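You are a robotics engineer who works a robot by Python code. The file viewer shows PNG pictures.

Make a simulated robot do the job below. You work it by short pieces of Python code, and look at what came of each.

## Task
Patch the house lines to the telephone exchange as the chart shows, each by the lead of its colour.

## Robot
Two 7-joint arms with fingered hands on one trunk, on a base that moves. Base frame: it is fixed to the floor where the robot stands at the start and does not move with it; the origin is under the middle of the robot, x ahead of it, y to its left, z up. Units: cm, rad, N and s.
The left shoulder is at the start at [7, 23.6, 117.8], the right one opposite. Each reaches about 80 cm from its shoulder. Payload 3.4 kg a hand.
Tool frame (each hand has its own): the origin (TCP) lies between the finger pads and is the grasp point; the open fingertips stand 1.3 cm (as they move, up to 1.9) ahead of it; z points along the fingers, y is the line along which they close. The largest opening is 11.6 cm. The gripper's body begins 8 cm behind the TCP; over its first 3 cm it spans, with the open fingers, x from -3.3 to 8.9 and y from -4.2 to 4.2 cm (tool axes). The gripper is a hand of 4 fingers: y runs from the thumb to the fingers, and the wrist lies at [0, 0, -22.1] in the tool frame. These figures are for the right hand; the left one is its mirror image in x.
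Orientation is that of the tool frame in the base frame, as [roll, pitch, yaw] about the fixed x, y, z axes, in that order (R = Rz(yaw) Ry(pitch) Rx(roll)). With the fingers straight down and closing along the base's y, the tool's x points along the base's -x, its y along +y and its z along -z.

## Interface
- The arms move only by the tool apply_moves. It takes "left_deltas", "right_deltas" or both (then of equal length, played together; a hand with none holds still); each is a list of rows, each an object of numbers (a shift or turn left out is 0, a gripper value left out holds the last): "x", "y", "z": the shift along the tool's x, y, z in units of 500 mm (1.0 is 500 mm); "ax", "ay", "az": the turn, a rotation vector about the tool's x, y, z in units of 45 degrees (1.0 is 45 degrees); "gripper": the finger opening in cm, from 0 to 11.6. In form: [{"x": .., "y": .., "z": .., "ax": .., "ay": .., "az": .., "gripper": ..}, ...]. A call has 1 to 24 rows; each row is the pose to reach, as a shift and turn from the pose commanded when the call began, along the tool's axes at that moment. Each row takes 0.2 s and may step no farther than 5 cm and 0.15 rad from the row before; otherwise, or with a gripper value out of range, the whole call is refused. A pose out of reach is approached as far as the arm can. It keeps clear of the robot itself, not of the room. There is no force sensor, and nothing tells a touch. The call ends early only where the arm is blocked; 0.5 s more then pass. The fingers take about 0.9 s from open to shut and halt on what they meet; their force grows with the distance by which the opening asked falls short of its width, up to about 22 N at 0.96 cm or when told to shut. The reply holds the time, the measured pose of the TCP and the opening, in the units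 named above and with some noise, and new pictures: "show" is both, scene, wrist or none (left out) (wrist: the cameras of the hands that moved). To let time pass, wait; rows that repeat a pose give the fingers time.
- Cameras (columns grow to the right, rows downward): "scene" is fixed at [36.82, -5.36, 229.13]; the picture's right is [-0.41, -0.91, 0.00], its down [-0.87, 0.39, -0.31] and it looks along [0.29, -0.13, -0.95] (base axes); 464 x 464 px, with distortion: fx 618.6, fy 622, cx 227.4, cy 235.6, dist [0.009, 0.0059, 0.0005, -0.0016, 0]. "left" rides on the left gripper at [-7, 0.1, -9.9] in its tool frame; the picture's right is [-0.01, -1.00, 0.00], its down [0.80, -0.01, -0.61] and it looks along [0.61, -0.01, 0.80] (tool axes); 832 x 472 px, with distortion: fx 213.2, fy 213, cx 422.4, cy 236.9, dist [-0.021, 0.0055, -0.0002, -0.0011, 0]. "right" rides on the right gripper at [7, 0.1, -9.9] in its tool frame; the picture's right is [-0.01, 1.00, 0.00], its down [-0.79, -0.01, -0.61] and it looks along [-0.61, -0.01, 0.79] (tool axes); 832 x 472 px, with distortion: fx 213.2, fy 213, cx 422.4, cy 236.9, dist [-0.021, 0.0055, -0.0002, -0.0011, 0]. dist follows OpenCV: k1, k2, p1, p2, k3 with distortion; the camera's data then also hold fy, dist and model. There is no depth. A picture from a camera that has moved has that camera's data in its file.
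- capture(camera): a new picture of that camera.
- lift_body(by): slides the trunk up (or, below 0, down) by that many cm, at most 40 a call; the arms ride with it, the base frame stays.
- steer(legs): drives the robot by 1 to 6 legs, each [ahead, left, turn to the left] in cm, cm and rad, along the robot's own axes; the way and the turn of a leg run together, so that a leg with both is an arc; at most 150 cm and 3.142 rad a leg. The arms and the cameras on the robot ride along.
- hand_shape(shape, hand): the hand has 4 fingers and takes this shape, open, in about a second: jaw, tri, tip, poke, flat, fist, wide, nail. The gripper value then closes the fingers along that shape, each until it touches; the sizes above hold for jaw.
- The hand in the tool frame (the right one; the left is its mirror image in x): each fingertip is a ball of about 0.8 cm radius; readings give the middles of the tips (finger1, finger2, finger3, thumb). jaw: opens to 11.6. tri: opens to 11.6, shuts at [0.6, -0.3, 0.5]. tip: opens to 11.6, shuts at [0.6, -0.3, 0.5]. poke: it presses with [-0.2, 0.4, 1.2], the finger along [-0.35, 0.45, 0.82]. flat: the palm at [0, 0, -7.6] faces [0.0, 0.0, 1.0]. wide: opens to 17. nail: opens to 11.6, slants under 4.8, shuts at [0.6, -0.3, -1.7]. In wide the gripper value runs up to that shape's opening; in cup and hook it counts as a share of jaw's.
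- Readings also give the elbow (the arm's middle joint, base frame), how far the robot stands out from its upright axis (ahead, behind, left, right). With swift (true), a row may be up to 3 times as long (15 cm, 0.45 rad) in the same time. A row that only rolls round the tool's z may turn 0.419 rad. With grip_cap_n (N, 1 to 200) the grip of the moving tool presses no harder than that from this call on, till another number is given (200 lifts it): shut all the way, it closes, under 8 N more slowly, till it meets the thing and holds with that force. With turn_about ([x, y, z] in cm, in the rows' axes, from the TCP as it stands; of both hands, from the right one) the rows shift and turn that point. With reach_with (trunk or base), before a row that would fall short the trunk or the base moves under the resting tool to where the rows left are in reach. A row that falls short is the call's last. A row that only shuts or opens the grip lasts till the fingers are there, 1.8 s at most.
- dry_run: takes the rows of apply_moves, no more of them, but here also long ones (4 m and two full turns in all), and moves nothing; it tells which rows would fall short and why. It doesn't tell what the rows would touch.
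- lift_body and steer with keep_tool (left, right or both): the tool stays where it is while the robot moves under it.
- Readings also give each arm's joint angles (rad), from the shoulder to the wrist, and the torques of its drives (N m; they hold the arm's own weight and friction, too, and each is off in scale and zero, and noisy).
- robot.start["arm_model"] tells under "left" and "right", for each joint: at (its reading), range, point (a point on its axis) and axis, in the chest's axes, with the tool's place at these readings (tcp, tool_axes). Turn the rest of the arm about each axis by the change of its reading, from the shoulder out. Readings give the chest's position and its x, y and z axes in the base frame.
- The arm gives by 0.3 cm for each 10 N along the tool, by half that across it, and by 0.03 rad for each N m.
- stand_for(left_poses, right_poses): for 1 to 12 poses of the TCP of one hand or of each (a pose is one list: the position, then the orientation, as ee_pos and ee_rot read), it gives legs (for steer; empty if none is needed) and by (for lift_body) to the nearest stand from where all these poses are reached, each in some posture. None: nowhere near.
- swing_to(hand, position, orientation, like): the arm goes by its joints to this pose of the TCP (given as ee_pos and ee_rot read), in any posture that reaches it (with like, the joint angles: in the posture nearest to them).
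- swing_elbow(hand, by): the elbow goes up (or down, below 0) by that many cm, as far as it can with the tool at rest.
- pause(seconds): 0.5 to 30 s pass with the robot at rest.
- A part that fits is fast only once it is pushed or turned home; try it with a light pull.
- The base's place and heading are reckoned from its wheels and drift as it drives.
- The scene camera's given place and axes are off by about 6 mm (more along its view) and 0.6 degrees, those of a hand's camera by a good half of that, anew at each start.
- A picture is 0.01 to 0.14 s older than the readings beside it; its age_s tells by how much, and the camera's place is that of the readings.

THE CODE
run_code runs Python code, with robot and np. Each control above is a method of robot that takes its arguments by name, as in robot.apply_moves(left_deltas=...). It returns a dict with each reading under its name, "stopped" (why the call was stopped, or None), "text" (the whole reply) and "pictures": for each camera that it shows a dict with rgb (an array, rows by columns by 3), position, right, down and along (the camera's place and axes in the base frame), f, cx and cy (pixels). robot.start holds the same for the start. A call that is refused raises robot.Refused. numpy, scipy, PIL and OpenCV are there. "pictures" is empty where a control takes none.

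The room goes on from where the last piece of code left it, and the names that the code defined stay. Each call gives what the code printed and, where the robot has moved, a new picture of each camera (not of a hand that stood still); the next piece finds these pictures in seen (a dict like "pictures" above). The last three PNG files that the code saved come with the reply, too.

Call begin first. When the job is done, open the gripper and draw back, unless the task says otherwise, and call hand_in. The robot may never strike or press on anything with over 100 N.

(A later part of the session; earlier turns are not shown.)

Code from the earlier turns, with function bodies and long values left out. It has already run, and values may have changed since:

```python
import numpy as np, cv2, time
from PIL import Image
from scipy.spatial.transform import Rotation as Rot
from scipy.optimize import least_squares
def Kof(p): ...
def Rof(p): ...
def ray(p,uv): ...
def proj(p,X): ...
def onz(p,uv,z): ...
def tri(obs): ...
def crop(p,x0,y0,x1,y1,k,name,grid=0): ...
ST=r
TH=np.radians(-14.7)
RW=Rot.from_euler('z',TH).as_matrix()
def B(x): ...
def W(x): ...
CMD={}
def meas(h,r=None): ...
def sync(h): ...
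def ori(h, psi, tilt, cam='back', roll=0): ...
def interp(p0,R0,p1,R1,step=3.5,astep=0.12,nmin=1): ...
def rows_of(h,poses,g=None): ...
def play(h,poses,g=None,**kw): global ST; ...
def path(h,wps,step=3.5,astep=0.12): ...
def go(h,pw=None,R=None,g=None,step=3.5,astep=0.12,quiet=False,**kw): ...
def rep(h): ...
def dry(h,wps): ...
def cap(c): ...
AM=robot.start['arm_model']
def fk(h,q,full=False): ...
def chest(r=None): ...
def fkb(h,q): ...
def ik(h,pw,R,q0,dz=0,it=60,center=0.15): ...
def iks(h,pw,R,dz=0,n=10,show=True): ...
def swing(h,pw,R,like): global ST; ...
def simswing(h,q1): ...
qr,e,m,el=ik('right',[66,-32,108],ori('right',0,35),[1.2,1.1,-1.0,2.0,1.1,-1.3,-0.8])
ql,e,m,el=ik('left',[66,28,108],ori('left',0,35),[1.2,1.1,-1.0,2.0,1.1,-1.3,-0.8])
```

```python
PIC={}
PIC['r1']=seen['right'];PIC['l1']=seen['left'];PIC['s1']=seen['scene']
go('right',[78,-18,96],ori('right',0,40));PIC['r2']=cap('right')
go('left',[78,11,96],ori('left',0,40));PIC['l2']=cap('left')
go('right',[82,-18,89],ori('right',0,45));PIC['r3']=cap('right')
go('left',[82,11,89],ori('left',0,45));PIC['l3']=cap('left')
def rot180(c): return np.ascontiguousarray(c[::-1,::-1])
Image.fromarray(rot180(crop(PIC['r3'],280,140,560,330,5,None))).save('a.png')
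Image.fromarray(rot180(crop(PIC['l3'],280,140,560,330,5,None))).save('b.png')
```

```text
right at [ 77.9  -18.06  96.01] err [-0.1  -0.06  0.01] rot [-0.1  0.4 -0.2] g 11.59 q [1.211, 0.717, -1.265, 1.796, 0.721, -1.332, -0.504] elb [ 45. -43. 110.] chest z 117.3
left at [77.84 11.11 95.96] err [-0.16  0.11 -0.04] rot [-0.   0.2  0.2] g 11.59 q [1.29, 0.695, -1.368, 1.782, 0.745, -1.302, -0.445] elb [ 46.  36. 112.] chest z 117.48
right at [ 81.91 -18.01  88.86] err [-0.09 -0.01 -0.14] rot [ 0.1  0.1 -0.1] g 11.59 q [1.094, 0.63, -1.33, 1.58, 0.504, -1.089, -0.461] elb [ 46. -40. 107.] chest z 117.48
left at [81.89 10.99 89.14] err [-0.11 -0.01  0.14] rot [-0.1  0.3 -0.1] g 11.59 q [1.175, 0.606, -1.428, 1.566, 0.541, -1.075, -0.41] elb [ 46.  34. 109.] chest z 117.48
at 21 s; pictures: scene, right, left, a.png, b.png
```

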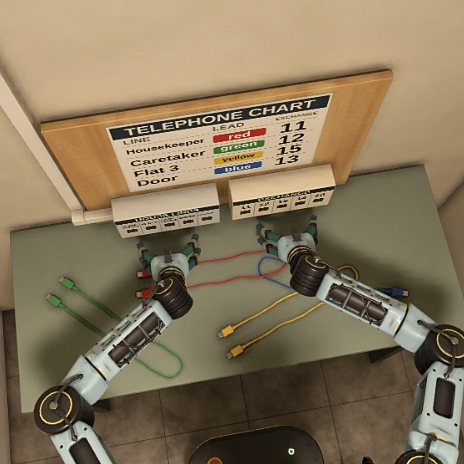

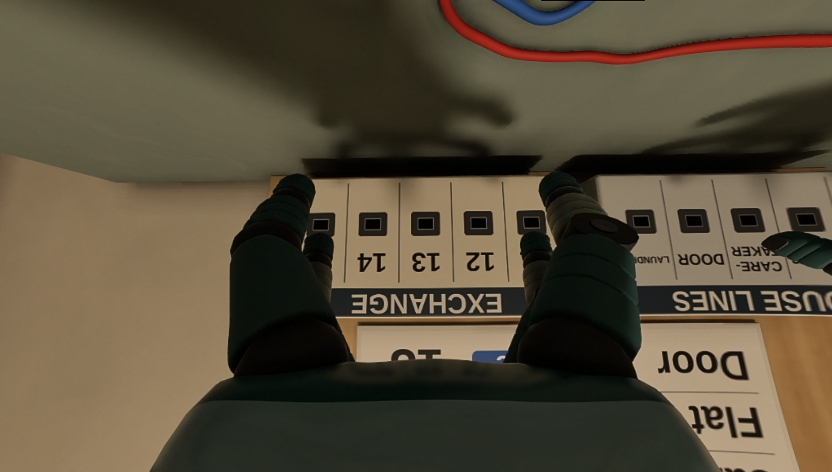

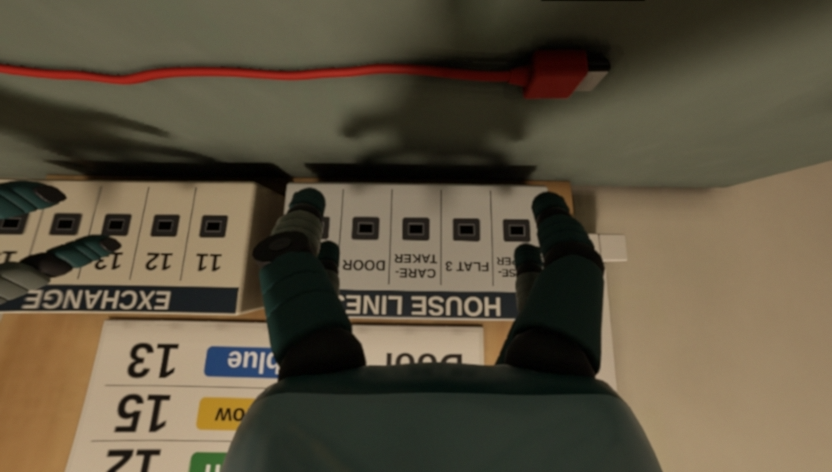

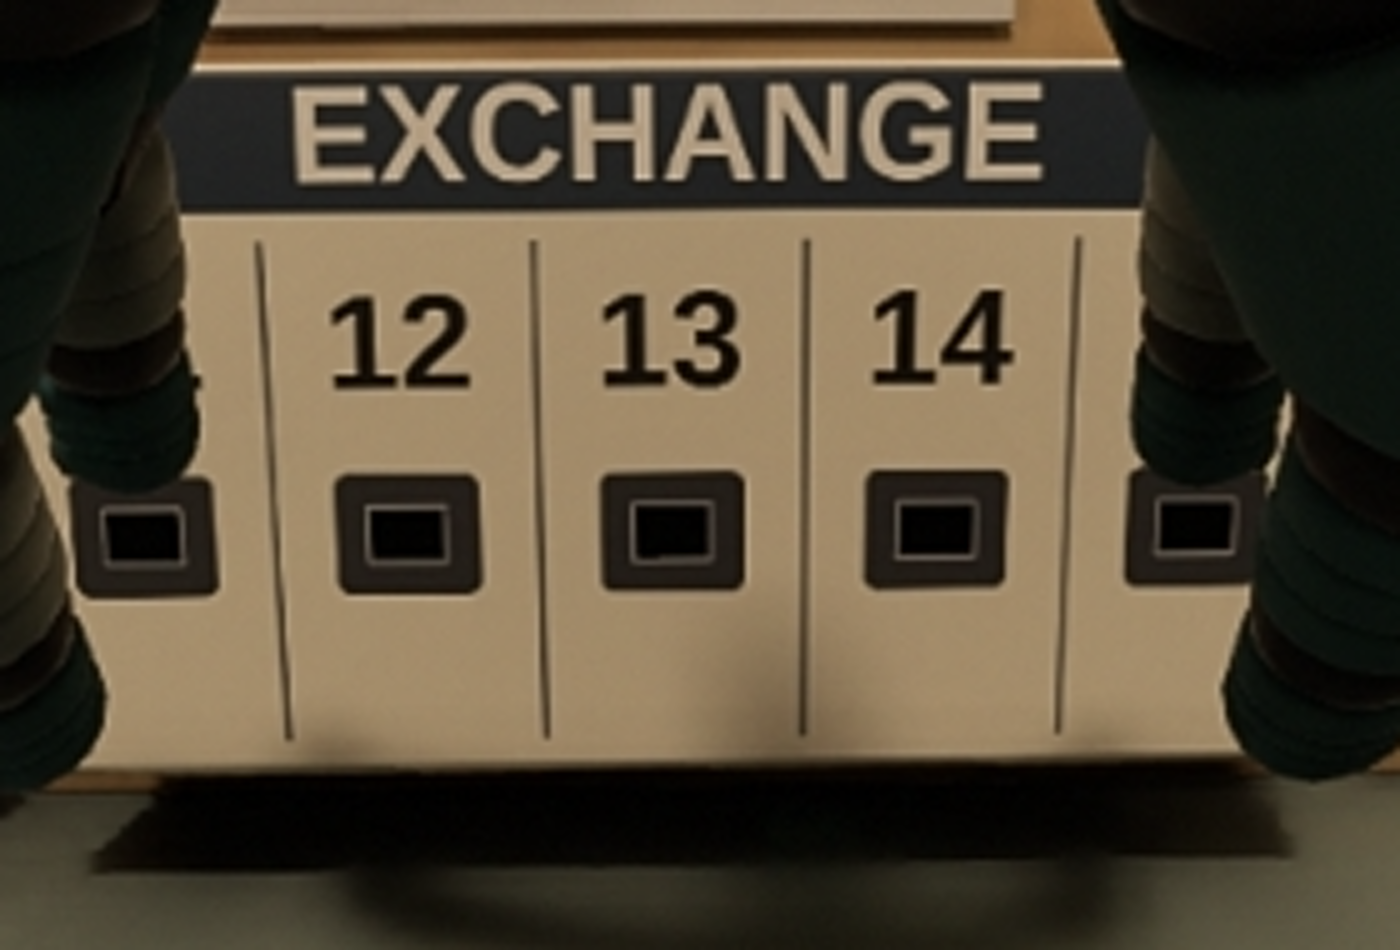

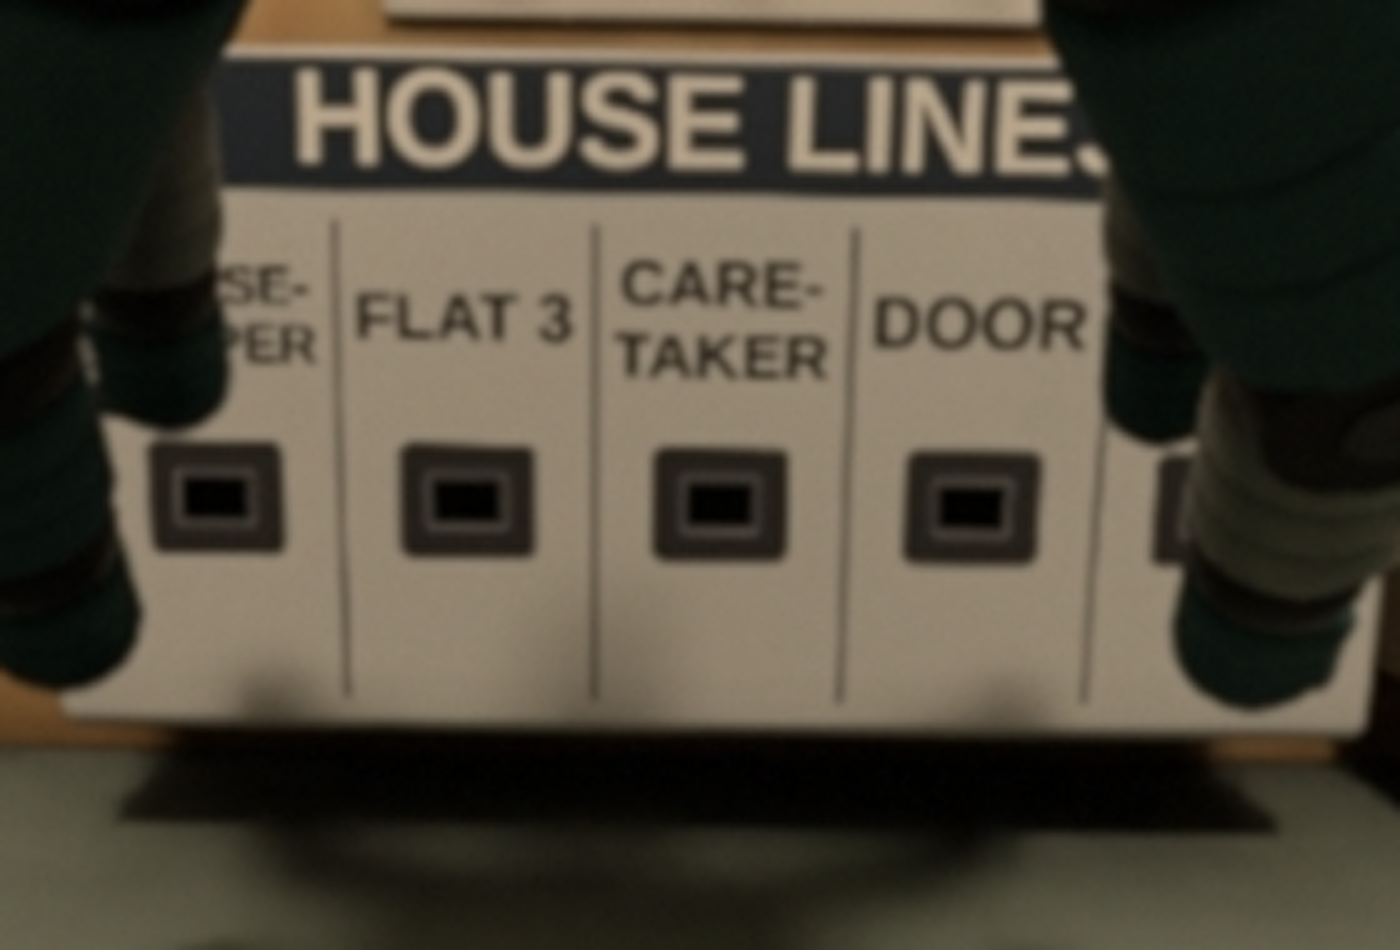

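```python
def snap(h):
    global ST
    r=robot.capture(camera=h);p=dict(r['pictures'][h]);p['hand']=h
    if h+'_ee_pos' in r: p['tool']=meas(h,r);ST=r
    return p
print(robot.capture(camera='right').keys())
CAL=[]
for h,v0 in(('right',-18),('left',11)):
    s=1 if h=='right' else -1
    for pw,psi,t,roll in [([82,v0,89],0,45,0),([84,v0+s*5,88],0,35,0),([84,v0-s*5,88],0,35,0),([82,v0+s*2,91],s*25,45,0),([82,v0,91],-s*20,45,0),([78,v0,97],0,25,0),([80,v0,92],0,60,s*15),([70,v0,98],0,40,0)]:
        go(h,pw,ori(h,psi,t,roll=roll),quiet=True);robot.pause(seconds=0.5);CAL.append(snap(h))
    rep(h)
    go(h,[68,v0-s*8,104],ori(h,0,35),quiet=True)
ims=[cv2.resize(p['rgb'],(416,236),interpolation=cv2.INTER_AREA) for p in CAL]
Image.fromarray(np.vstack([np.hstack(ims[i:i+4]) for i in range(0,16,4)])).save('a.png')
```

```text
dict_keys(['stopped', 'text', 'taken', 'pictures'])
right at [ 69.92 -17.96  97.94] err [-0.08  0.04 -0.06] rot [ 0.2 -0.3  0.2] g 11.59 q [1.056, 0.833, -1.105, 2.159, 0.67, -1.532, -0.422] elb [ 42. -45. 108.] chest z 117.3
left at [70.1  11.1  97.85] err [ 0.1   0.1  -0.15] rot [-0.2 -0.  -0. ] g 11.59 q [1.145, 0.805, -1.197, 2.129, 0.695, -1.518, -0.375] elb [ 43.  38. 109.] chest z 117.07
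at 53 s; pictures: scene, right, left, a.png
```

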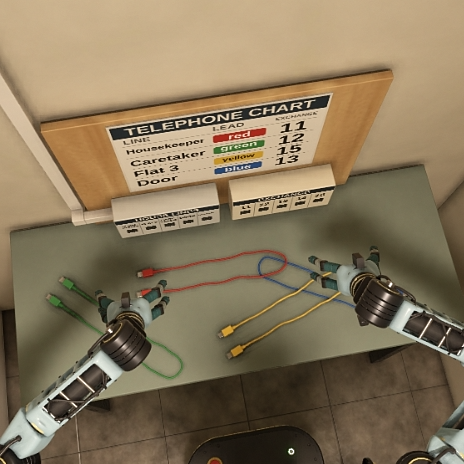

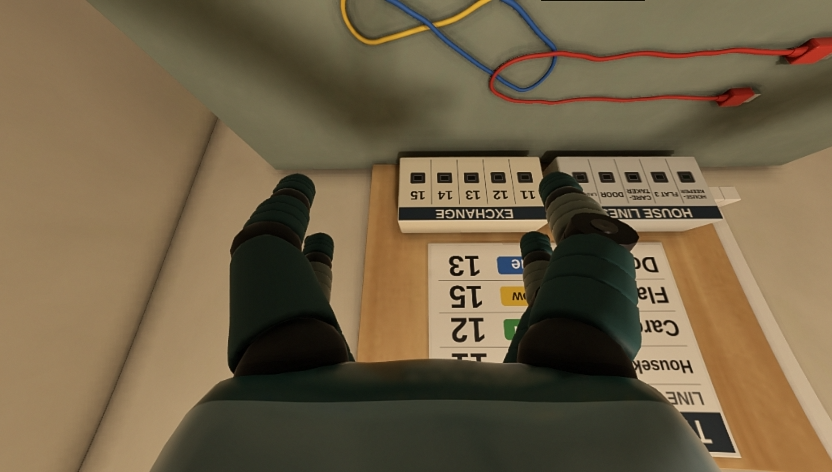

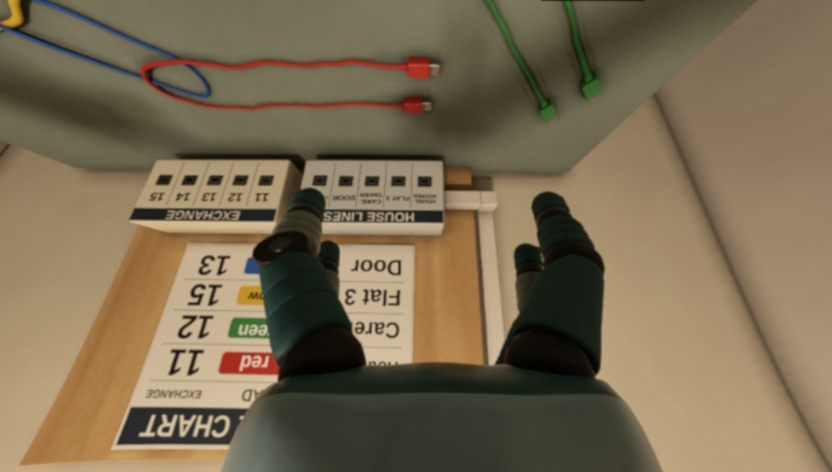

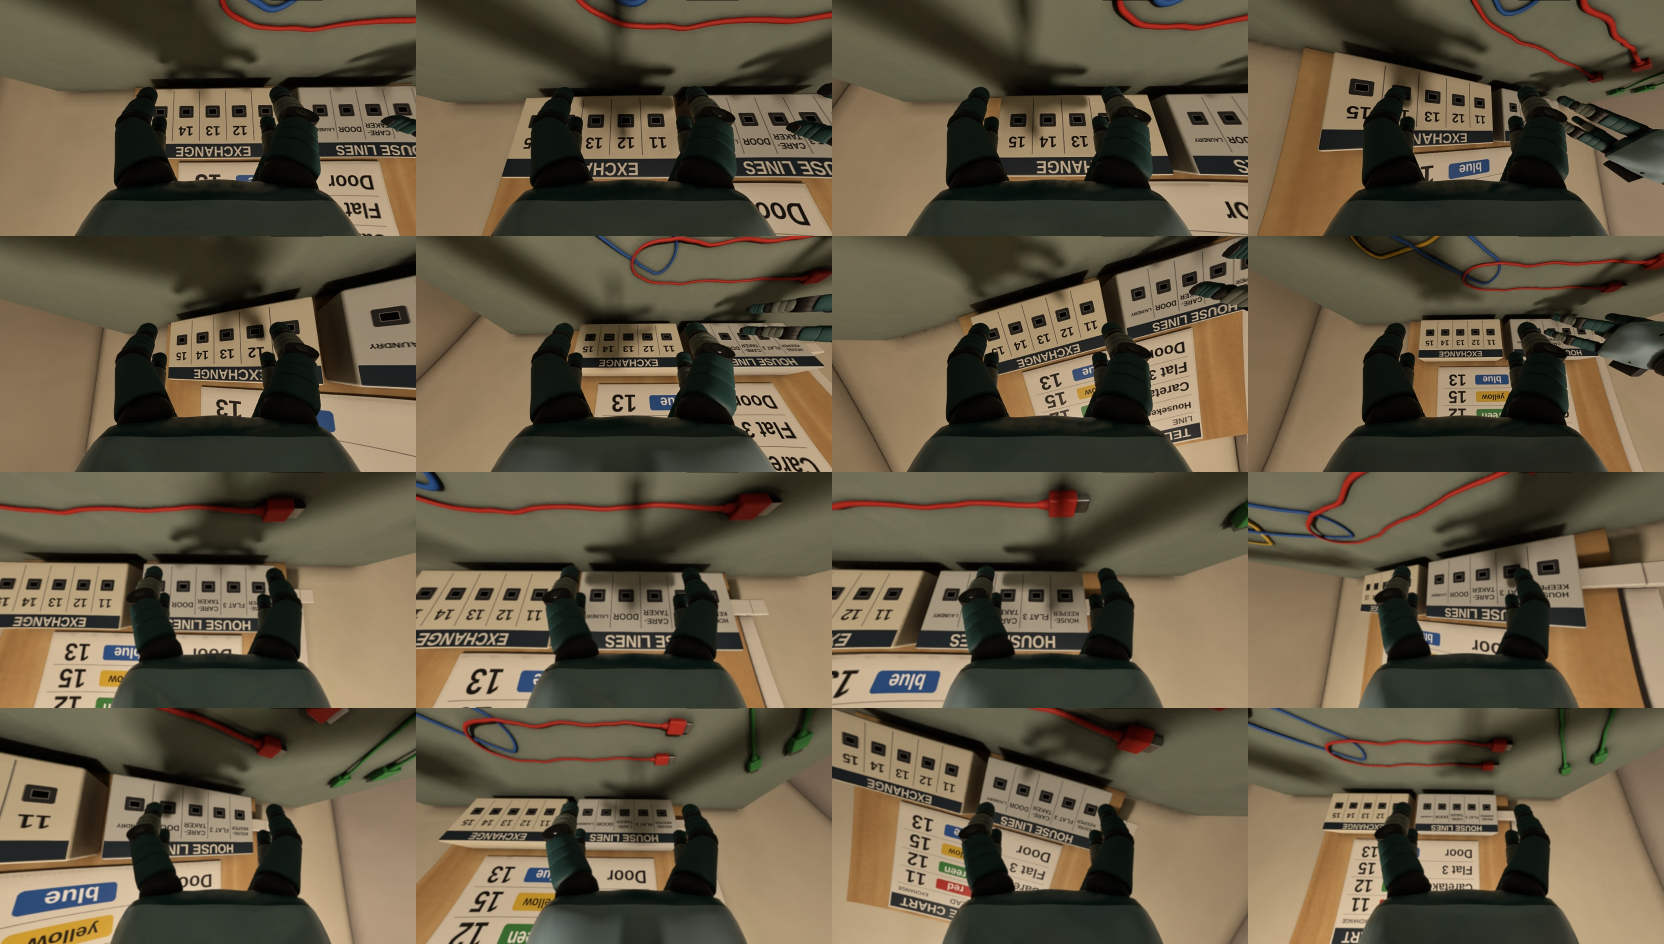

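```python
for k in('r1','r2','r3','l1','l2','l3'):
    PIC[k]=dict(PIC[k]);PIC[k]['hand']='right' if k[0]=='r' else 'left'
ALL=CAL+[PIC[k] for k in('r2','r3','l2','l3')]
print(W(tri([(PIC['r3'],(425.5,223.5)),(PIC['l3'],(116,225))])[0]),W(tri([(PIC['r3'],(748,220)),(PIC['l3'],(416,229))])[0]))
def rect(p,c,e1,e2,w,hh,res=0.04):
    # rectified view of a plane patch (wall frame); e1 = picture right, e2 = picture down
    xs=np.arange(-w/2,w/2+1e-6,res);ys=np.arange(-hh/2,hh/2+1e-6,res)
    X,Y=np.meshgrid(xs,ys);P=np.array(c,float)+X[...,None]*np.array(e1,float)+Y[...,None]*np.array(e2,float)
    uv=proj(p,P.reshape(-1,3)@RW.T).reshape(X.shape+(2,)).astype(np.float32)
    return cv2.remap(p['rgb'],uv[...,0],uv[...,1],cv2.INTER_CUBIC,borderValue=(0,0,255)),xs,ys
im=[rect(p,[88.2,-3.5,88.5],[0,-1,0],[0,0,-1],56,10,0.07)[0] for p in ALL]
Image.fromarray(np.vstack([np.hstack(im[i:i+2]) for i in range(0,20,2)])).save('a.png')
```

```text
[ 89.531 -17.753  87.348] [88.26  10.491 87.666]
at 53 s; pictures: a.png
```

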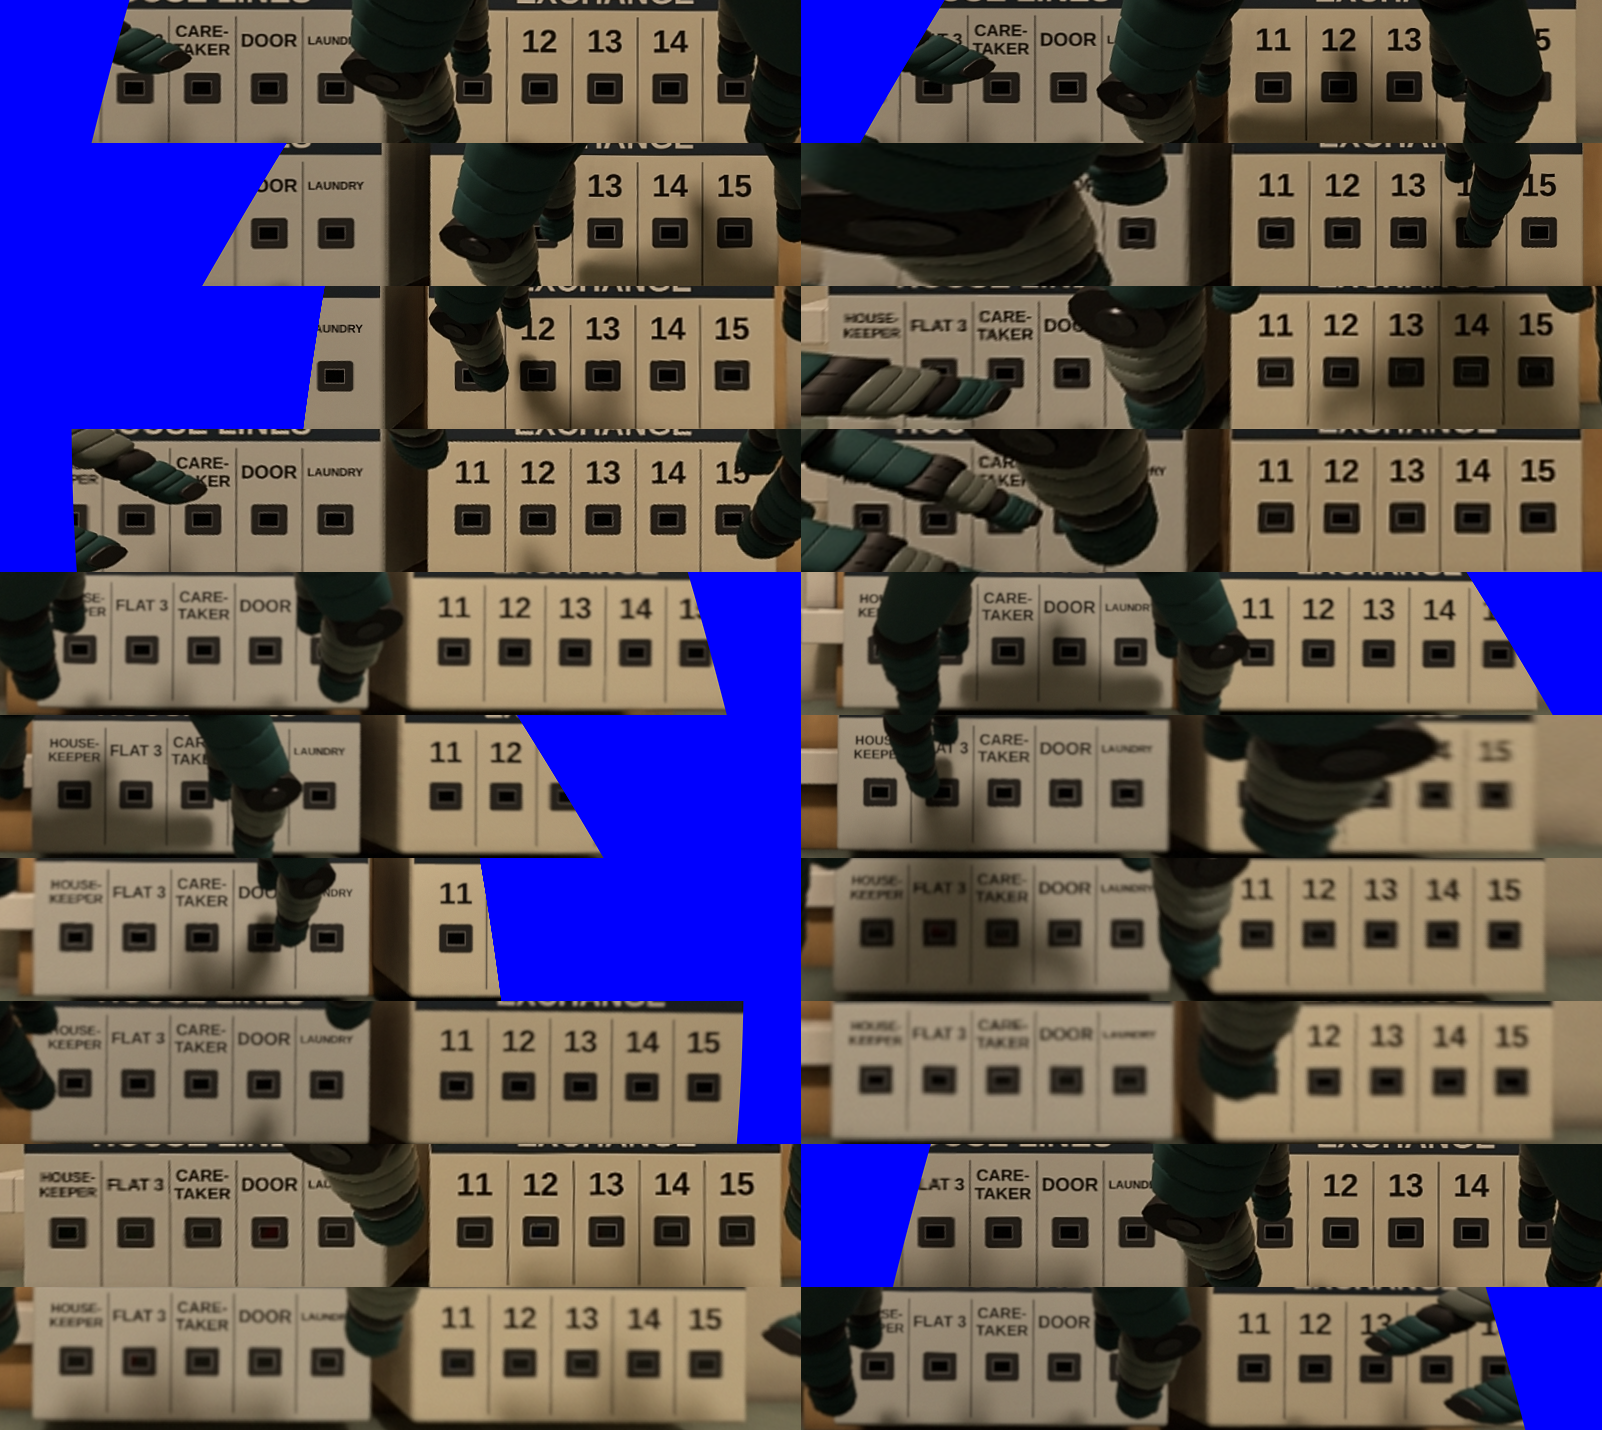

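```python
def blobs(p,c0=(88.2,-3.5,87.6),w=58,hh=5,res=0.04):
    im,xs,ys=rect(p,c0,[0,-1,0],[0,0,-1],w,hh,res)
    bad=(im[...,2]>200)&(im[...,0]<60)
    g=im[...,:2].astype(np.float32).mean(2);g[bad]=0
    bg=cv2.morphologyEx(g,cv2.MORPH_CLOSE,np.ones((int(3.0/res),int(3.0/res)),np.uint8))
    m=((g<0.62*bg)|(g<25)).astype(np.uint8)
    m=cv2.morphologyEx(m,cv2.MORPH_CLOSE,np.ones((7,7),np.uint8));m=cv2.morphologyEx(m,cv2.MORPH_OPEN,np.ones((11,11),np.uint8))
    cs,_=cv2.findContours(m,cv2.RETR_EXTERNAL,cv2.CHAIN_APPROX_NONE);out=[]
    for c in cs:
        x,y,ww,h2=cv2.boundingRect(c);A=cv2.contourArea(c)
        if 2.05<ww*res<2.8 and 1.7<h2*res<2.35 and A>0.85*ww*h2:
            M=cv2.moments(c);cx=xs[0]+M['m10']/M['m00']*res;cy=ys[0]+M['m01']/M['m00']*res
            X=np.array(c0)+np.array([0,-cx,-cy]);out.append((X,proj(p,B(X))[0],ww*res,h2*res))
    return out
def v_of(px): return -3.5+28-px*0.07
init={'right':[v_of(x) for x in(68,135,202,269,336,474,540,605,670,735)],'left':[v_of(x) for x in(77,140,203,265,327,455,516,577,638,700)]}
OBS=[]
for i,p in enumerate(ALL):
    b=blobs(p);js=[]
    for X,uv,ww,h2 in b:
        j=int(np.argmin(np.abs(np.array(init[p['hand']])-X[1])));OBS.append((i,j,uv));js.append(j)
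    print(i,sorted(js),np.mean([x[2:] for x in b],0) if b else '')
def corr(p,x):
    q=dict(p);R=Rof(p);R2=R@Rot.from_rotvec(x[3:6]).as_matrix()
    q['position']=np.array(p['position'])+R@x[:3];q['right'],q['down'],q['along']=R2.T
    return q
def jackpos(x):
    u0,v0,z0,a,pitch,gap=x
    s=np.r_[np.arange(5)*pitch,4*pitch+gap+np.arange(5)*pitch]
    return np.stack([u0+np.sin(a)*s,v0-np.cos(a)*s,z0+0*s],1)
n=len(ALL)
def resid(x):
    J=jackpos(x[:6])@RW.T;ps=[corr(p,(x[6:12] if p['hand']=='right' else x[12:18])+x[18+6*i:24+6*i]) for i,p in enumerate(ALL)]
    r=[(proj(ps[i],J[j])[0]-uv)/0.3 for i,j,uv in OBS]
    pr=np.r_[x[6:18]/np.tile([.4,.4,.4,.008,.008,.008],2),x[18:]/np.tile([.03,.03,.03,.0015,.0015,.0015],n)]
    return np.r_[np.concatenate(r),pr]
x0=np.r_[88.5,19.5,87.5,0,4.5,9.3,np.zeros(12+6*n)]
s=least_squares(resid,x0,loss='soft_l1');x=s.x
cov=np.linalg.inv(s.jac.T@s.jac);sd=np.sqrt(np.diag(cov))
print(x[:6],sd[:6]);print('R',x[6:9],np.degrees(x[9:12]),sd[6:9]);print('L',x[12:15],np.degrees(x[15:18]),sd[12:15])
print('rms px',np.sqrt(np.mean((s.fun[:2*len(OBS)]*0.3)**2)),'pose noise',x[18:].reshape(-1,6).std(0))
JK=jackpos(x[:6]);print(JK);HE={'right':x[6:12].copy(),'left':x[12:18].copy()}
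```

```text
0 [2, 3, 6, 7, 8] [2.536 2.16 ]
1 [3, 5, 7] [2.547 2.173]
2 [3, 4, 7, 8, 9] [2.528 2.136]
3 [4, 5, 6, 7, 9] [2.552 2.168]
4 [4, 7, 8, 9] [2.49 2.14]
5 [3, 5, 6, 7, 8, 9] [2.527 2.153]
6 [1, 3, 4, 5, 6, 7, 8] [2.543 2.16 ]
7 [5, 6, 7, 8, 9] [2.552 2.176]
8 [1, 2, 3, 5, 6, 7, 8] [2.297 1.96 ]
9 [2, 3, 4, 6, 7, 8] [2.287 1.973]
10 [0, 1, 5, 6] [2.27 1.98]
11 [0, 2, 3, 4, 8, 9] [2.253 1.947]
12 [0, 1, 2, 5] [2.34 2.02]
13 [0, 1, 2, 3, 4, 5, 6, 7, 8, 9] [2.32  1.964]
14 [1, 2, 3, 4, 5, 6, 7, 8, 9] [2.347 2.004]
15 [0, 1, 2, 3, 4, 5, 6, 7, 8, 9] [2.348 1.984]
16 [0, 1, 2, 3, 5, 6, 7, 8, 9] [2.56 2.16]
17 [1, 2, 3, 6, 7, 8] [2.547 2.16 ]
18 [0, 1, 2, 3, 4, 5, 6, 7, 8, 9] [2.336 1.992]
19 [1, 2, 3, 5, 6, 8] [2.32  1.993]
[88.517 19.243 87.481  0.009  4.6    9.605] [0.07  0.08  0.076 0.002 0.01  0.027]
R [-0.152  0.297  0.476] [ 0.003  0.015 -0.097] [0.071 0.082 0.071]
L [-0.296 -0.416 -0.601] [-0.183 -0.013 -0.422] [0.07  0.083 0.072]
rms px 2.1481875285836356 pose noise [0.044 0.036 0.039 0.002 0.001 0.001]
[[ 88.517  19.243  87.481]
 [ 88.556  14.643  87.481]
 [ 88.596  10.043  87.481]
 [ 88.636   5.443  87.481]
 [ 88.676   0.843  87.481]
 [ 88.759  -8.762  87.481]
 [ 88.798 -13.363  87.481]
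 [ 88.838 -17.963  87.481]
 [ 88.878 -22.563  87.481]
 [ 88.918 -27.163  87.481]]
at 53 s; pictures: none, as the robot has not moved
```

```python
e=np.linalg.norm((s.fun[:2*len(OBS)]*0.3).reshape(-1,2),axis=1)
def rawres(x): return np.linalg.norm((resid(x)[:2*len(OBS)]*0.3).reshape(-1,2),axis=1)
e=rawres(x);print([(OBS[k][:2],round(e[k],1)) for k in np.argsort(-e)[:12]],np.median(e))
OBS=[o for o,ee in zip(OBS,e) if ee<1.5]
s=least_squares(resid,x);x=s.x
print(x[:6]);print('R',x[6:9],np.degrees(x[9:12]));print('L',x[12:15],np.degrees(x[15:18]))
print('rms px',np.sqrt(np.mean((s.fun[:2*len(OBS)]*0.3)**2)),'pose noise',x[18:].reshape(-1,6).std(0))
print(x[18:].reshape(-1,6)*[1,1,1,57,57,57])
JK=jackpos(x[:6]);print(JK);HE={'right':x[6:12].copy(),'left':x[12:18].copy()}
```

```text
[((15, 5), np.float64(34.2)), ((9, 3), np.float64(0.8)), ((5, 9), np.float64(0.6)), ((1, 7), np.float64(0.5)), ((2, 9), np.float64(0.5)), ((10, 0), np.float64(0.5)), ((8, 1), np.float64(0.4)), ((13, 2), np.float64(0.4)), ((13, 3), np.float64(0.3)), ((4, 7), np.float64(0.3)), ((16, 6), np.float64(0.3)), ((18, 0), np.float64(0.3))] 0.1171251163036277
[88.541 19.204 87.449  0.009  4.6    9.61 ]
R [-0.188  0.272  0.489] [-0.016  0.005 -0.091]
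L [-0.327 -0.453 -0.576] [-0.23  -0.02  -0.418]
rms px 0.15221538687512576 pose noise [0.037 0.035 0.033 0.002 0.001 0.001]
[[ 0.007 -0.03   0.008  0.077 -0.025 -0.047]
 [-0.036 -0.04   0.018  0.094 -0.131  0.03 ]
 [-0.053  0.075 -0.072 -0.177  0.05   0.041]
 [-0.042 -0.003  0.021 -0.006 -0.11  -0.007]
 [ 0.037  0.028  0.016 -0.07   0.054  0.062]
 [ 0.002  0.006 -0.045  0.004  0.062 -0.029]
 [-0.033  0.021 -0.013 -0.014  0.027  0.002]
 [ 0.022  0.008  0.001 -0.037  0.11   0.009]
 [ 0.085 -0.055 -0.069  0.161 -0.029  0.038]
 [-0.008 -0.011  0.01   0.027  0.015 -0.041]
 [-0.    -0.003 -0.013  0.005  0.007  0.063]
 [-0.005  0.01   0.03  -0.015  0.014  0.046]
 [-0.006  0.018 -0.02  -0.029 -0.052 -0.034]
 [-0.036 -0.007  0.028  0.013  0.018 -0.012]
 [-0.01   0.08   0.018 -0.26   0.012 -0.068]
 [ 0.018  0.021 -0.021 -0.082 -0.029  0.003]
 [ 0.085 -0.036  0.064  0.059 -0.007 -0.005]
 [ 0.007 -0.027  0.005  0.068 -0.03  -0.06 ]
 [ 0.008 -0.045  0.02   0.144  0.096 -0.036]
 [-0.048 -0.011  0.014  0.028 -0.053  0.025]]
[[ 88.541  19.204  87.449]
 [ 88.58   14.603  87.449]
 [ 88.619  10.003  87.449]
 [ 88.658   5.403  87.449]
 [ 88.697   0.803  87.449]
 [ 88.779  -8.807  87.449]
 [ 88.818 -13.407  87.449]
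 [ 88.858 -18.007  87.449]
 [ 88.897 -22.607  87.449]
 [ 88.936 -27.207  87.449]]
at 53 s; pictures: none, as the robot has not moved
```

```python
JB=JK@RW.T
TH=TH+x[3];RW=Rot.from_euler('z',TH).as_matrix();JK=W(JB);print(np.degrees(TH));print(JK)
JN=dict(zip(['hk','f3','ct','door','laundry','11','12','13','14','15'],JK))
def snap(h):
    p=dict(cap(h));p['hand']=h;p=corr(p,HE[h]);p['tool']=meas(h);return p
def shape(h,s):
    global ST
    ST=robot.hand_shape(shape=s,hand=h);print(s,ST[h+'_gripper_width'],ST[h+'_fingertips'])
def grip(h,g,n=1,**kw):
    play(h,[CMD[h]]*n,g,**kw);print('grip',g,'->',ST[h+'_gripper_width'],ST[h+'_fingertips'])
ims=[]
for sh in('tip','nail','tri','jaw'):
    shape('right',sh)
    for g in(3.5,2.0):
        grip('right',g);ims.append(crop(snap('right'),230,120,630,400,1,None))
Image.fromarray(np.vstack([np.hstack(ims[0::2]),np.hstack(ims[1::2])])).save('a.png')
```

```text
-14.212129264381856
[[ 88.701  18.449  87.449]
 [ 88.701  13.849  87.449]
 [ 88.701   9.248  87.449]
 [ 88.701   4.648  87.449]
 [ 88.701   0.048  87.449]
 [ 88.701  -9.562  87.449]
 [ 88.701 -14.163  87.449]
 [ 88.701 -18.763  87.449]
 [ 88.701 -23.363  87.449]
 [ 88.701 -27.963  87.449]]
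tip 11.59 [[1.92, 6.61, 0.49], [-1.98, 6.72, 0.5], [-1.91, -6.58, 0.51], [1.94, -6.56, 0.45]]
grip 3.5 -> 3.32 [[1.84, 2.41, 0.36], [-1.89, 2.47, 0.35], [-1.91, -2.37, 0.42], [1.91, -2.4, 0.41]]
grip 2.0 -> 2.14 [[1.86, 1.73, 0.39], [-1.94, 1.7, 0.42], [-1.84, -1.76, 0.38], [1.86, -1.74, 0.43]]
nail 11.59 [[1.9, 6.37, 0.5], [-1.86, 6.4, 0.45], [-1.95, -6.38, 0.42], [1.96, -6.51, 0.5]]
grip 3.5 -> 3.69 [[1.9, 2.52, -1.57], [-1.92, 2.5, -1.57], [-1.9, -2.54, -1.69], [1.96, -2.52, -1.59]]
grip 2.0 -> 1.95 [[1.87, 1.8, -1.66], [-1.89, 1.87, -1.74], [-1.89, -1.84, -1.75], [1.87, -1.75, -1.68]]
tri 11.31 [[1.94, 6.31, 0.61], [-1.85, 6.31, 0.51], [-1.92, -6.28, 0.44], [1.84, -6.52, 0.49]]
grip 3.5 -> 3.41 [[1.88, 2.58, 0.36], [-1.92, 2.5, 0.42], [-1.91, -2.47, 0.5], [1.94, -2.51, 0.42]]
grip 2.0 -> 2.09 [[1.88, 1.69, 0.45], [-1.88, 1.72, 0.38], [-1.96, -1.75, 0.37], [1.94, -1.78, 0.41]]
jaw 11.56 [[1.96, 6.42, 0.54], [-1.9, 6.51, 0.47], [-1.89, -6.41, 0.48], [1.91, -6.45, 0.48]]
grip 3.5 -> 3.52 [[1.88, 2.56, 0.41], [-1.92, 2.6, 0.36], [-1.9, -2.59, 0.54], [1.83, -2.61, 0.55]]
grip 2.0 -> 1.81 [[1.95, 1.64, 0.5], [-1.87, 1.65, 0.38], [-1.92, -1.63, 0.37], [1.89, -1.69, 0.4]]
at 69 s; pictures: scene, right, a.png
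```

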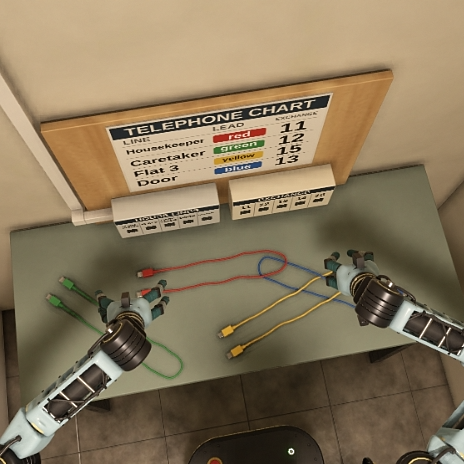

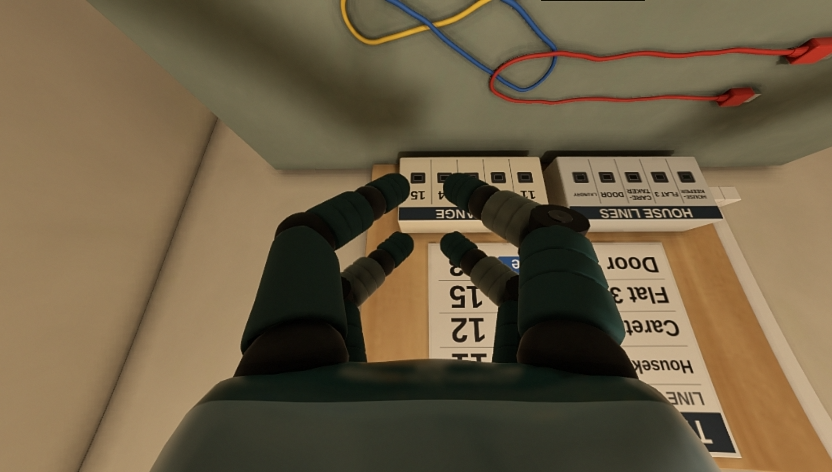

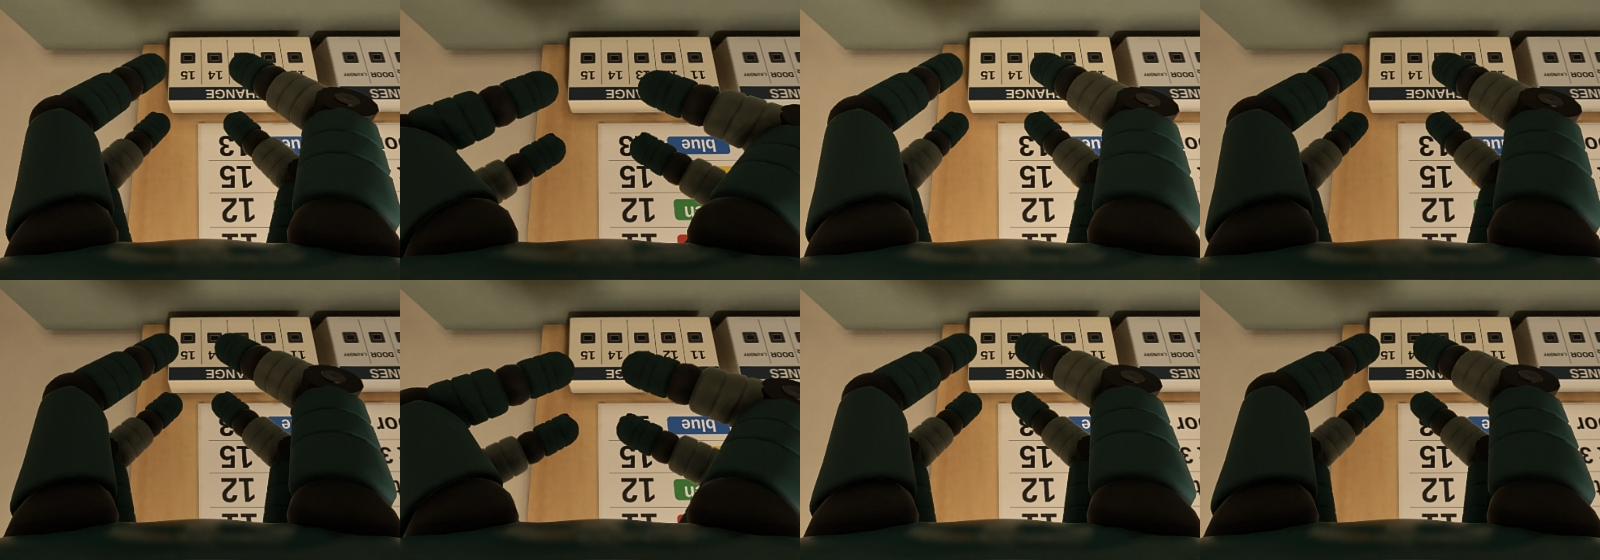

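```python
print(W(ST['chest position']),ST['robot x, y, heading'])
def tcp_for(pin,R,h):   # TCP (wall) such that the front pair's middle is at pin
    return np.array(pin,float)-W(R@np.array([-1.9 if h=='right' else 1.9,0,0.45]))
for du in(13,17):
  print('du',du)
  for h,n,pin,psi in [('left','hk',[87,18.4,87.4],0),('left','door',[87,4.6,87.4],0),('left','11',[87,-9.6,87.4],0),('right','11',[87,-9.6,87.4],0),('right','door',[87,4.6,87.4],0),('right','15',[87,-28,87.4],0),
      ('left','red',[79,17,81],95),('left','green',[80,37,81],55),('left','yellow',[57,-1,81],115),('right','yellow',[57,-1,81],115),('right','blue',[60,-41,81],-95)]:
    R=ori(h,psi,0);print(h,n);iks(h,tcp_for(pin,R,h)-[du,0,0],R,n=5)
```

```text
[ 17.257  -3.17  117.5  ] [15.75, -7.24, -0.245]
du 13
left hk
    [ 1.44  0.67 -1.61  1.35 -1.64  1.43  2.26] marg 0.57 elb [ 47.  35. 114.]
    [ 1.28  0.66 -1.36  1.35  1.34 -1.55 -0.9 ] marg 0.46 elb [ 47.  35. 111.]
left door
    [ 1.48  0.31 -1.67  1.18 -1.6   1.42  2.46] marg 0.55 elb [ 51.  26. 115.]
    [ 1.32  0.3  -1.41  1.18  1.32 -1.55 -0.7 ] marg 0.45 elb [ 50.  26. 111.]
left 11
    [ 1.44 -0.28 -1.65  0.52 -1.6   1.44  2.38] marg 0.12 elb [ 49.  10. 114.]
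    [ 1.32 -0.29 -1.27  0.52  1.13 -1.54 -0.78] marg 0.11 elb [ 49.  10. 112.]
right 11
    [ 1.47  0.26 -1.67  1.14 -1.61  1.42  2.45] marg 0.55 elb [ 51. -31. 115.]
    [ 1.32  0.25 -1.41  1.14  1.31 -1.55 -0.71] marg 0.45 elb [ 50. -31. 111.]
right door
right 15
    [ 1.43  0.73 -1.59  1.34 -1.65  1.43  2.18] marg 0.57 elb [ 46. -43. 114.]
    [ 1.26  0.72 -1.33  1.34  1.34 -1.55 -0.98] marg 0.46 elb [ 45. -43. 111.]
left red
    [ 1.09  0.71 -1.36  1.58  1.21 -1.47  0.95] marg 0.53 elb [ 44.  36. 108.]
left green
    [ 0.91  1.08 -1.1   1.48  1.28 -1.42 -0.25] marg 0.59 elb [ 37.  43. 109.]
    [ 1.01  1.1  -1.25  1.48 -1.8   1.37  2.9 ] marg 0.10 elb [ 37.  44. 110.]
    [ 1.58 -0.38  2.02  1.48  1.51  1.12  1.45] marg 0.02 elb [ 50.  13. 117.]
left yellow
    [ 1.    0.37 -1.59  2.08  1.   -1.64  2.14] marg 0.37 elb [ 46.  28. 103.]
    [-0.3  -0.36 -0.67  2.08  2.63  2.01 -2.32] marg 0.00 elb [19.  9. 93.]
right yellow
    [ 1.29  0.3  -1.82  2.06  1.17 -1.42 -1.76] marg 0.45 elb [ 49. -32. 109.]
    [ 1.4   0.27 -1.9   2.06 -1.9   1.32  1.42] marg 0.45 elb [ 50. -32. 112.]
right blue
    [ 0.25  1.68 -0.82  2.26  1.27 -1.07  0.79] marg 0.25 elb [ 25. -54. 119.]
    [-0.65  1.17  0.27  2.26  1.06 -1.48  0.61] marg 0.25 elb [ 20. -52. 108.]
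du 17
left hk
    [ 1.4   0.79 -1.57  1.58 -1.69  1.45  2.37] marg 0.55 elb [ 45.  38. 114.]
    [ 1.26  0.78 -1.38  1.58  1.35 -1.54 -0.79] marg 0.47 elb [ 45.  38. 112.]
left door
    [ 1.33  0.41 -1.47  1.43  1.35 -1.54 -0.56] marg 0.47 elb [ 50.  29. 111.]
    [ 1.51  0.41 -1.71  1.43 -1.61  1.4   2.6 ] marg 0.40 elb [ 50.  29. 115.]
left 11
    [ 1.32 -0.09 -1.43  0.95  1.28 -1.56 -0.53] marg 0.31 elb [ 50.  15. 111.]
    [ 1.49 -0.09 -1.72  0.95 -1.55  1.41  2.63] marg 0.31 elb [ 51.  15. 115.]
right 11
    [ 1.33  0.37 -1.47  1.39  1.35 -1.54 -0.56] marg 0.47 elb [ 50. -34. 112.]
    [ 1.51  0.36 -1.72  1.39 -1.6   1.39  2.6 ] marg 0.40 elb [ 50. -34. 116.]
right door
    [ 1.48 -0.16 -1.71  0.88 -1.56  1.41  2.61] marg 0.25 elb [ 50. -20. 115.]
    [ 1.32 -0.16 -1.42  0.88  1.26 -1.56 -0.56] marg 0.25 elb [ 50. -20. 111.]
right 15
    [ 1.38  0.86 -1.55  1.57 -1.69  1.45  2.28] marg 0.56 elb [ 43. -46. 114.]
    [ 1.24  0.85 -1.35  1.57  1.35 -1.54 -0.87] marg 0.47 elb [ 43. -45. 112.]
left red
    [ 1.05  0.8  -1.37  1.78  1.19 -1.47  1.05] marg 0.53 elb [ 43.  38. 108.]
left green
    [ 0.79  1.21 -1.05  1.67  1.29 -1.38 -0.18] marg 0.62 elb [ 34.  45. 110.]
    [-1.05  2.17  0.4   1.68  1.85 -0.84 -0.18] marg 0.10 elb [ 40.  43. 123.]
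    [ 0.83  1.21 -1.09  1.68 -1.84  1.37  2.96] marg 0.04 elb [ 34.  45. 110.]
left yellow
    [ 0.92  0.36 -1.6   2.18  0.92 -1.71  2.23] marg 0.30 elb [ 45.  27. 101.]
    [-0.43 -0.3  -0.77  2.18  2.58  1.99 -2.28] marg 0.02 elb [15. 11. 93.]
right yellow
    [ 1.29  0.27 -1.87  2.16  1.14 -1.42 -1.62] marg 0.36 elb [ 50. -31. 109.]
    [ 1.39  0.23 -1.94  2.16 -1.95  1.34  1.56] marg 0.36 elb [ 50. -31. 112.]
    [-0.52 -0.4  -0.76  2.16  2.47  1.92 -0.1 ] marg 0.00 elb [ 14. -14.  95.]
right blue
    [ 0.24  1.83 -0.93  2.38  1.23 -0.93  0.86] marg 0.13 elb [ 24. -54. 123.]
    [-0.78  0.89  0.42  2.38  0.92 -1.61  0.48] marg 0.13 elb [ 14. -49. 104.]
at 69 s; pictures: none, as the robot has not moved
```

```python
shape('right','jaw')
go('right',[60,-28,100],ori('right',0,0));go('left',[60,22,100],ori('left',0,0))
def drive(legs,**kw):
    global ST
    old={h:meas(h) for h in CMD};c0,C0=chest()
    ST=robot.steer(legs=legs,**kw);print('stopped',ST['stopped'],'chest',W(ST['chest position']),ST['robot x, y, heading'])
    for h in CMD: sync(h)
drive([[16,0,0]])
rep('left');rep('right')
def locate(ps):
    out=[]
    for p in ps:
        for X,uv,ww,h2 in blobs(p,c0=(JK[0,0],-4.5,JK[0,2])):
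            j=int(np.argmin(np.abs(JK[:,1]-X[1])));out.append((p,j,uv))
    return out
for h in('left','right'):
    p=snap(h)
    for X,uv,ww,h2 in blobs(p,c0=(JK[0,0],-4.5,JK[0,2])):
        j=int(np.argmin(np.abs(JK[:,1]-X[1])));print(h,j,X-JK[j])
```

```text
jaw 11.42 [[1.86, 6.4, 0.5], [-1.81, 6.41, 0.55], [-1.82, -6.51, 0.49], [1.93, -6.4, 0.54]]
right at [ 59.83 -28.04  99.96] err [-0.17 -0.04 -0.04] rot [-0.  -0.1  0.2] g 11.58 q [1.222, 1.035, -1.012, 2.002, 1.51, -1.873, -0.672] elb [ 39. -49. 113.] chest z 117.31
left at [59.97 22.05 99.81] err [-0.03  0.05 -0.19] rot [-0.1  0.  -0.1] g 11.59 q [1.216, 1.059, -1.011, 2.007, 1.515, -1.866, -0.675] elb [ 39.  43. 113.] chest z 117.31
stopped None chest [ 33.57   -3.309 117.44 ] [31.56, -11.6, -0.252]
left at [76.18 22.14 99.94] err [0. 0. 0.] rot [0. 0. 0.] g 11.59 q [1.216, 1.059, -1.009, 2.009, 1.515, -1.866, -0.675] elb [ 55.  43. 113.] chest z 117.44
right at [ 76.45 -28.04  99.84] err [0. 0. 0.] rot [0. 0. 0.] g 11.58 q [1.218, 1.033, -1.012, 2.002, 1.508, -1.871, -0.672] elb [ 55. -49. 113.] chest z 117.44
left 1 [0.    0.051 0.004]
left 8 [0.    0.187 0.001]
left 7 [0.    0.176 0.076]
left 5 [0.    0.149 0.061]
left 0 [ 0.     0.082 -0.024]
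left 9 [0.    0.228 0.078]
left 6 [0.    0.154 0.046]
right 2 [ 0.    -0.031 -0.018]
right 1 [ 0.     0.026 -0.038]
right 0 [ 0.     0.107 -0.048]
right 3 [ 0.    -0.052  0.001]
right 9 [0.    0.022 0.107]
right 8 [ 0.    -0.042  0.101]
right 7 [ 0.    -0.056  0.084]
at 76 s; pictures: scene, right, left
```

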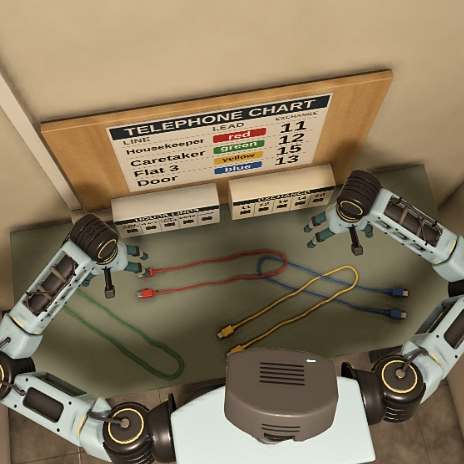

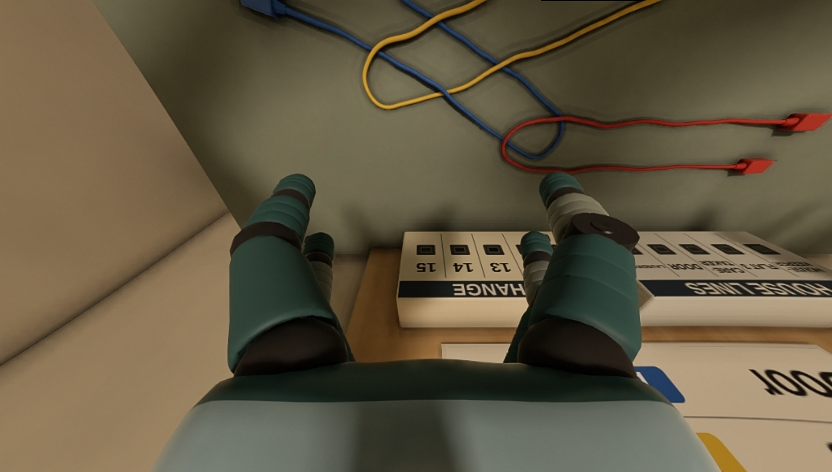

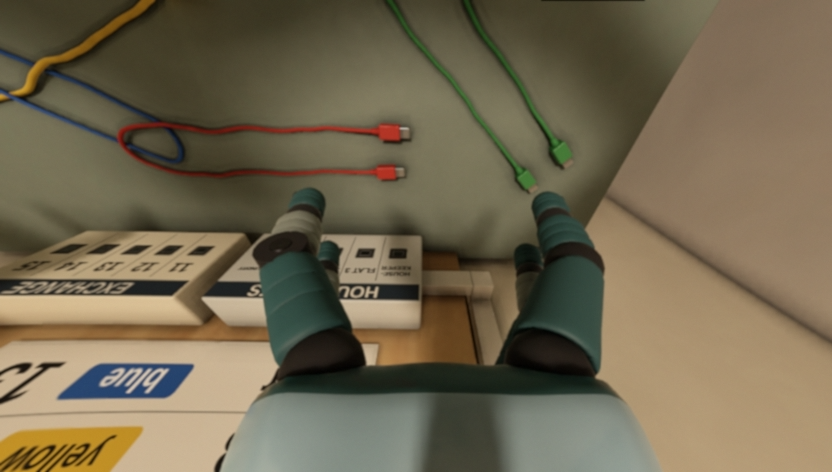

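```python
go('right',[64,-38,92],ori('right',-60,0),quiet=True)
go('right',[64,-38,85],ori('right',-95,0));V1=snap('right')
go('right',[68,-43,85],ori('right',-20,0));V2=snap('right')
go('left',[76,16,92],ori('left',60,0),quiet=True)
go('left',[77,14,85],ori('left',95,0));V3=snap('left')
crop(V1,320,60,520,220,7,'a.png',10);crop(V2,320,20,520,200,7,'b.png',10);crop(V3,320,60,520,220,7,'c.png',10)
```

```text
right at [ 63.82 -37.93  85.02] err [-0.18  0.07  0.02] rot [-0.2 -0.  -0.1] g 11.58 q [0.78, 1.686, -1.204, 2.346, 1.323, -1.216, 0.81] elb [ 41. -54. 118.] chest z 117.39
right at [ 67.8  -43.04  85.25] err [-0.2  -0.04  0.25] rot [0.2 0.2 0. ] g 11.58 q [0.757, 1.648, -1.122, 2.114, 1.429, -1.232, -0.721] elb [ 41. -55. 118.] chest z 117.39
left at [76.97 14.09 85.07] err [-0.03  0.09  0.07] rot [ 0.2 -0.3  0.1] g 11.59 q [0.937, 0.796, -1.148, 1.904, 1.14, -1.653, 1.087] elb [ 58.  38. 106.] chest z 117.44
at 87 s; pictures: scene, right, left, a.png, b.png, c.png
```

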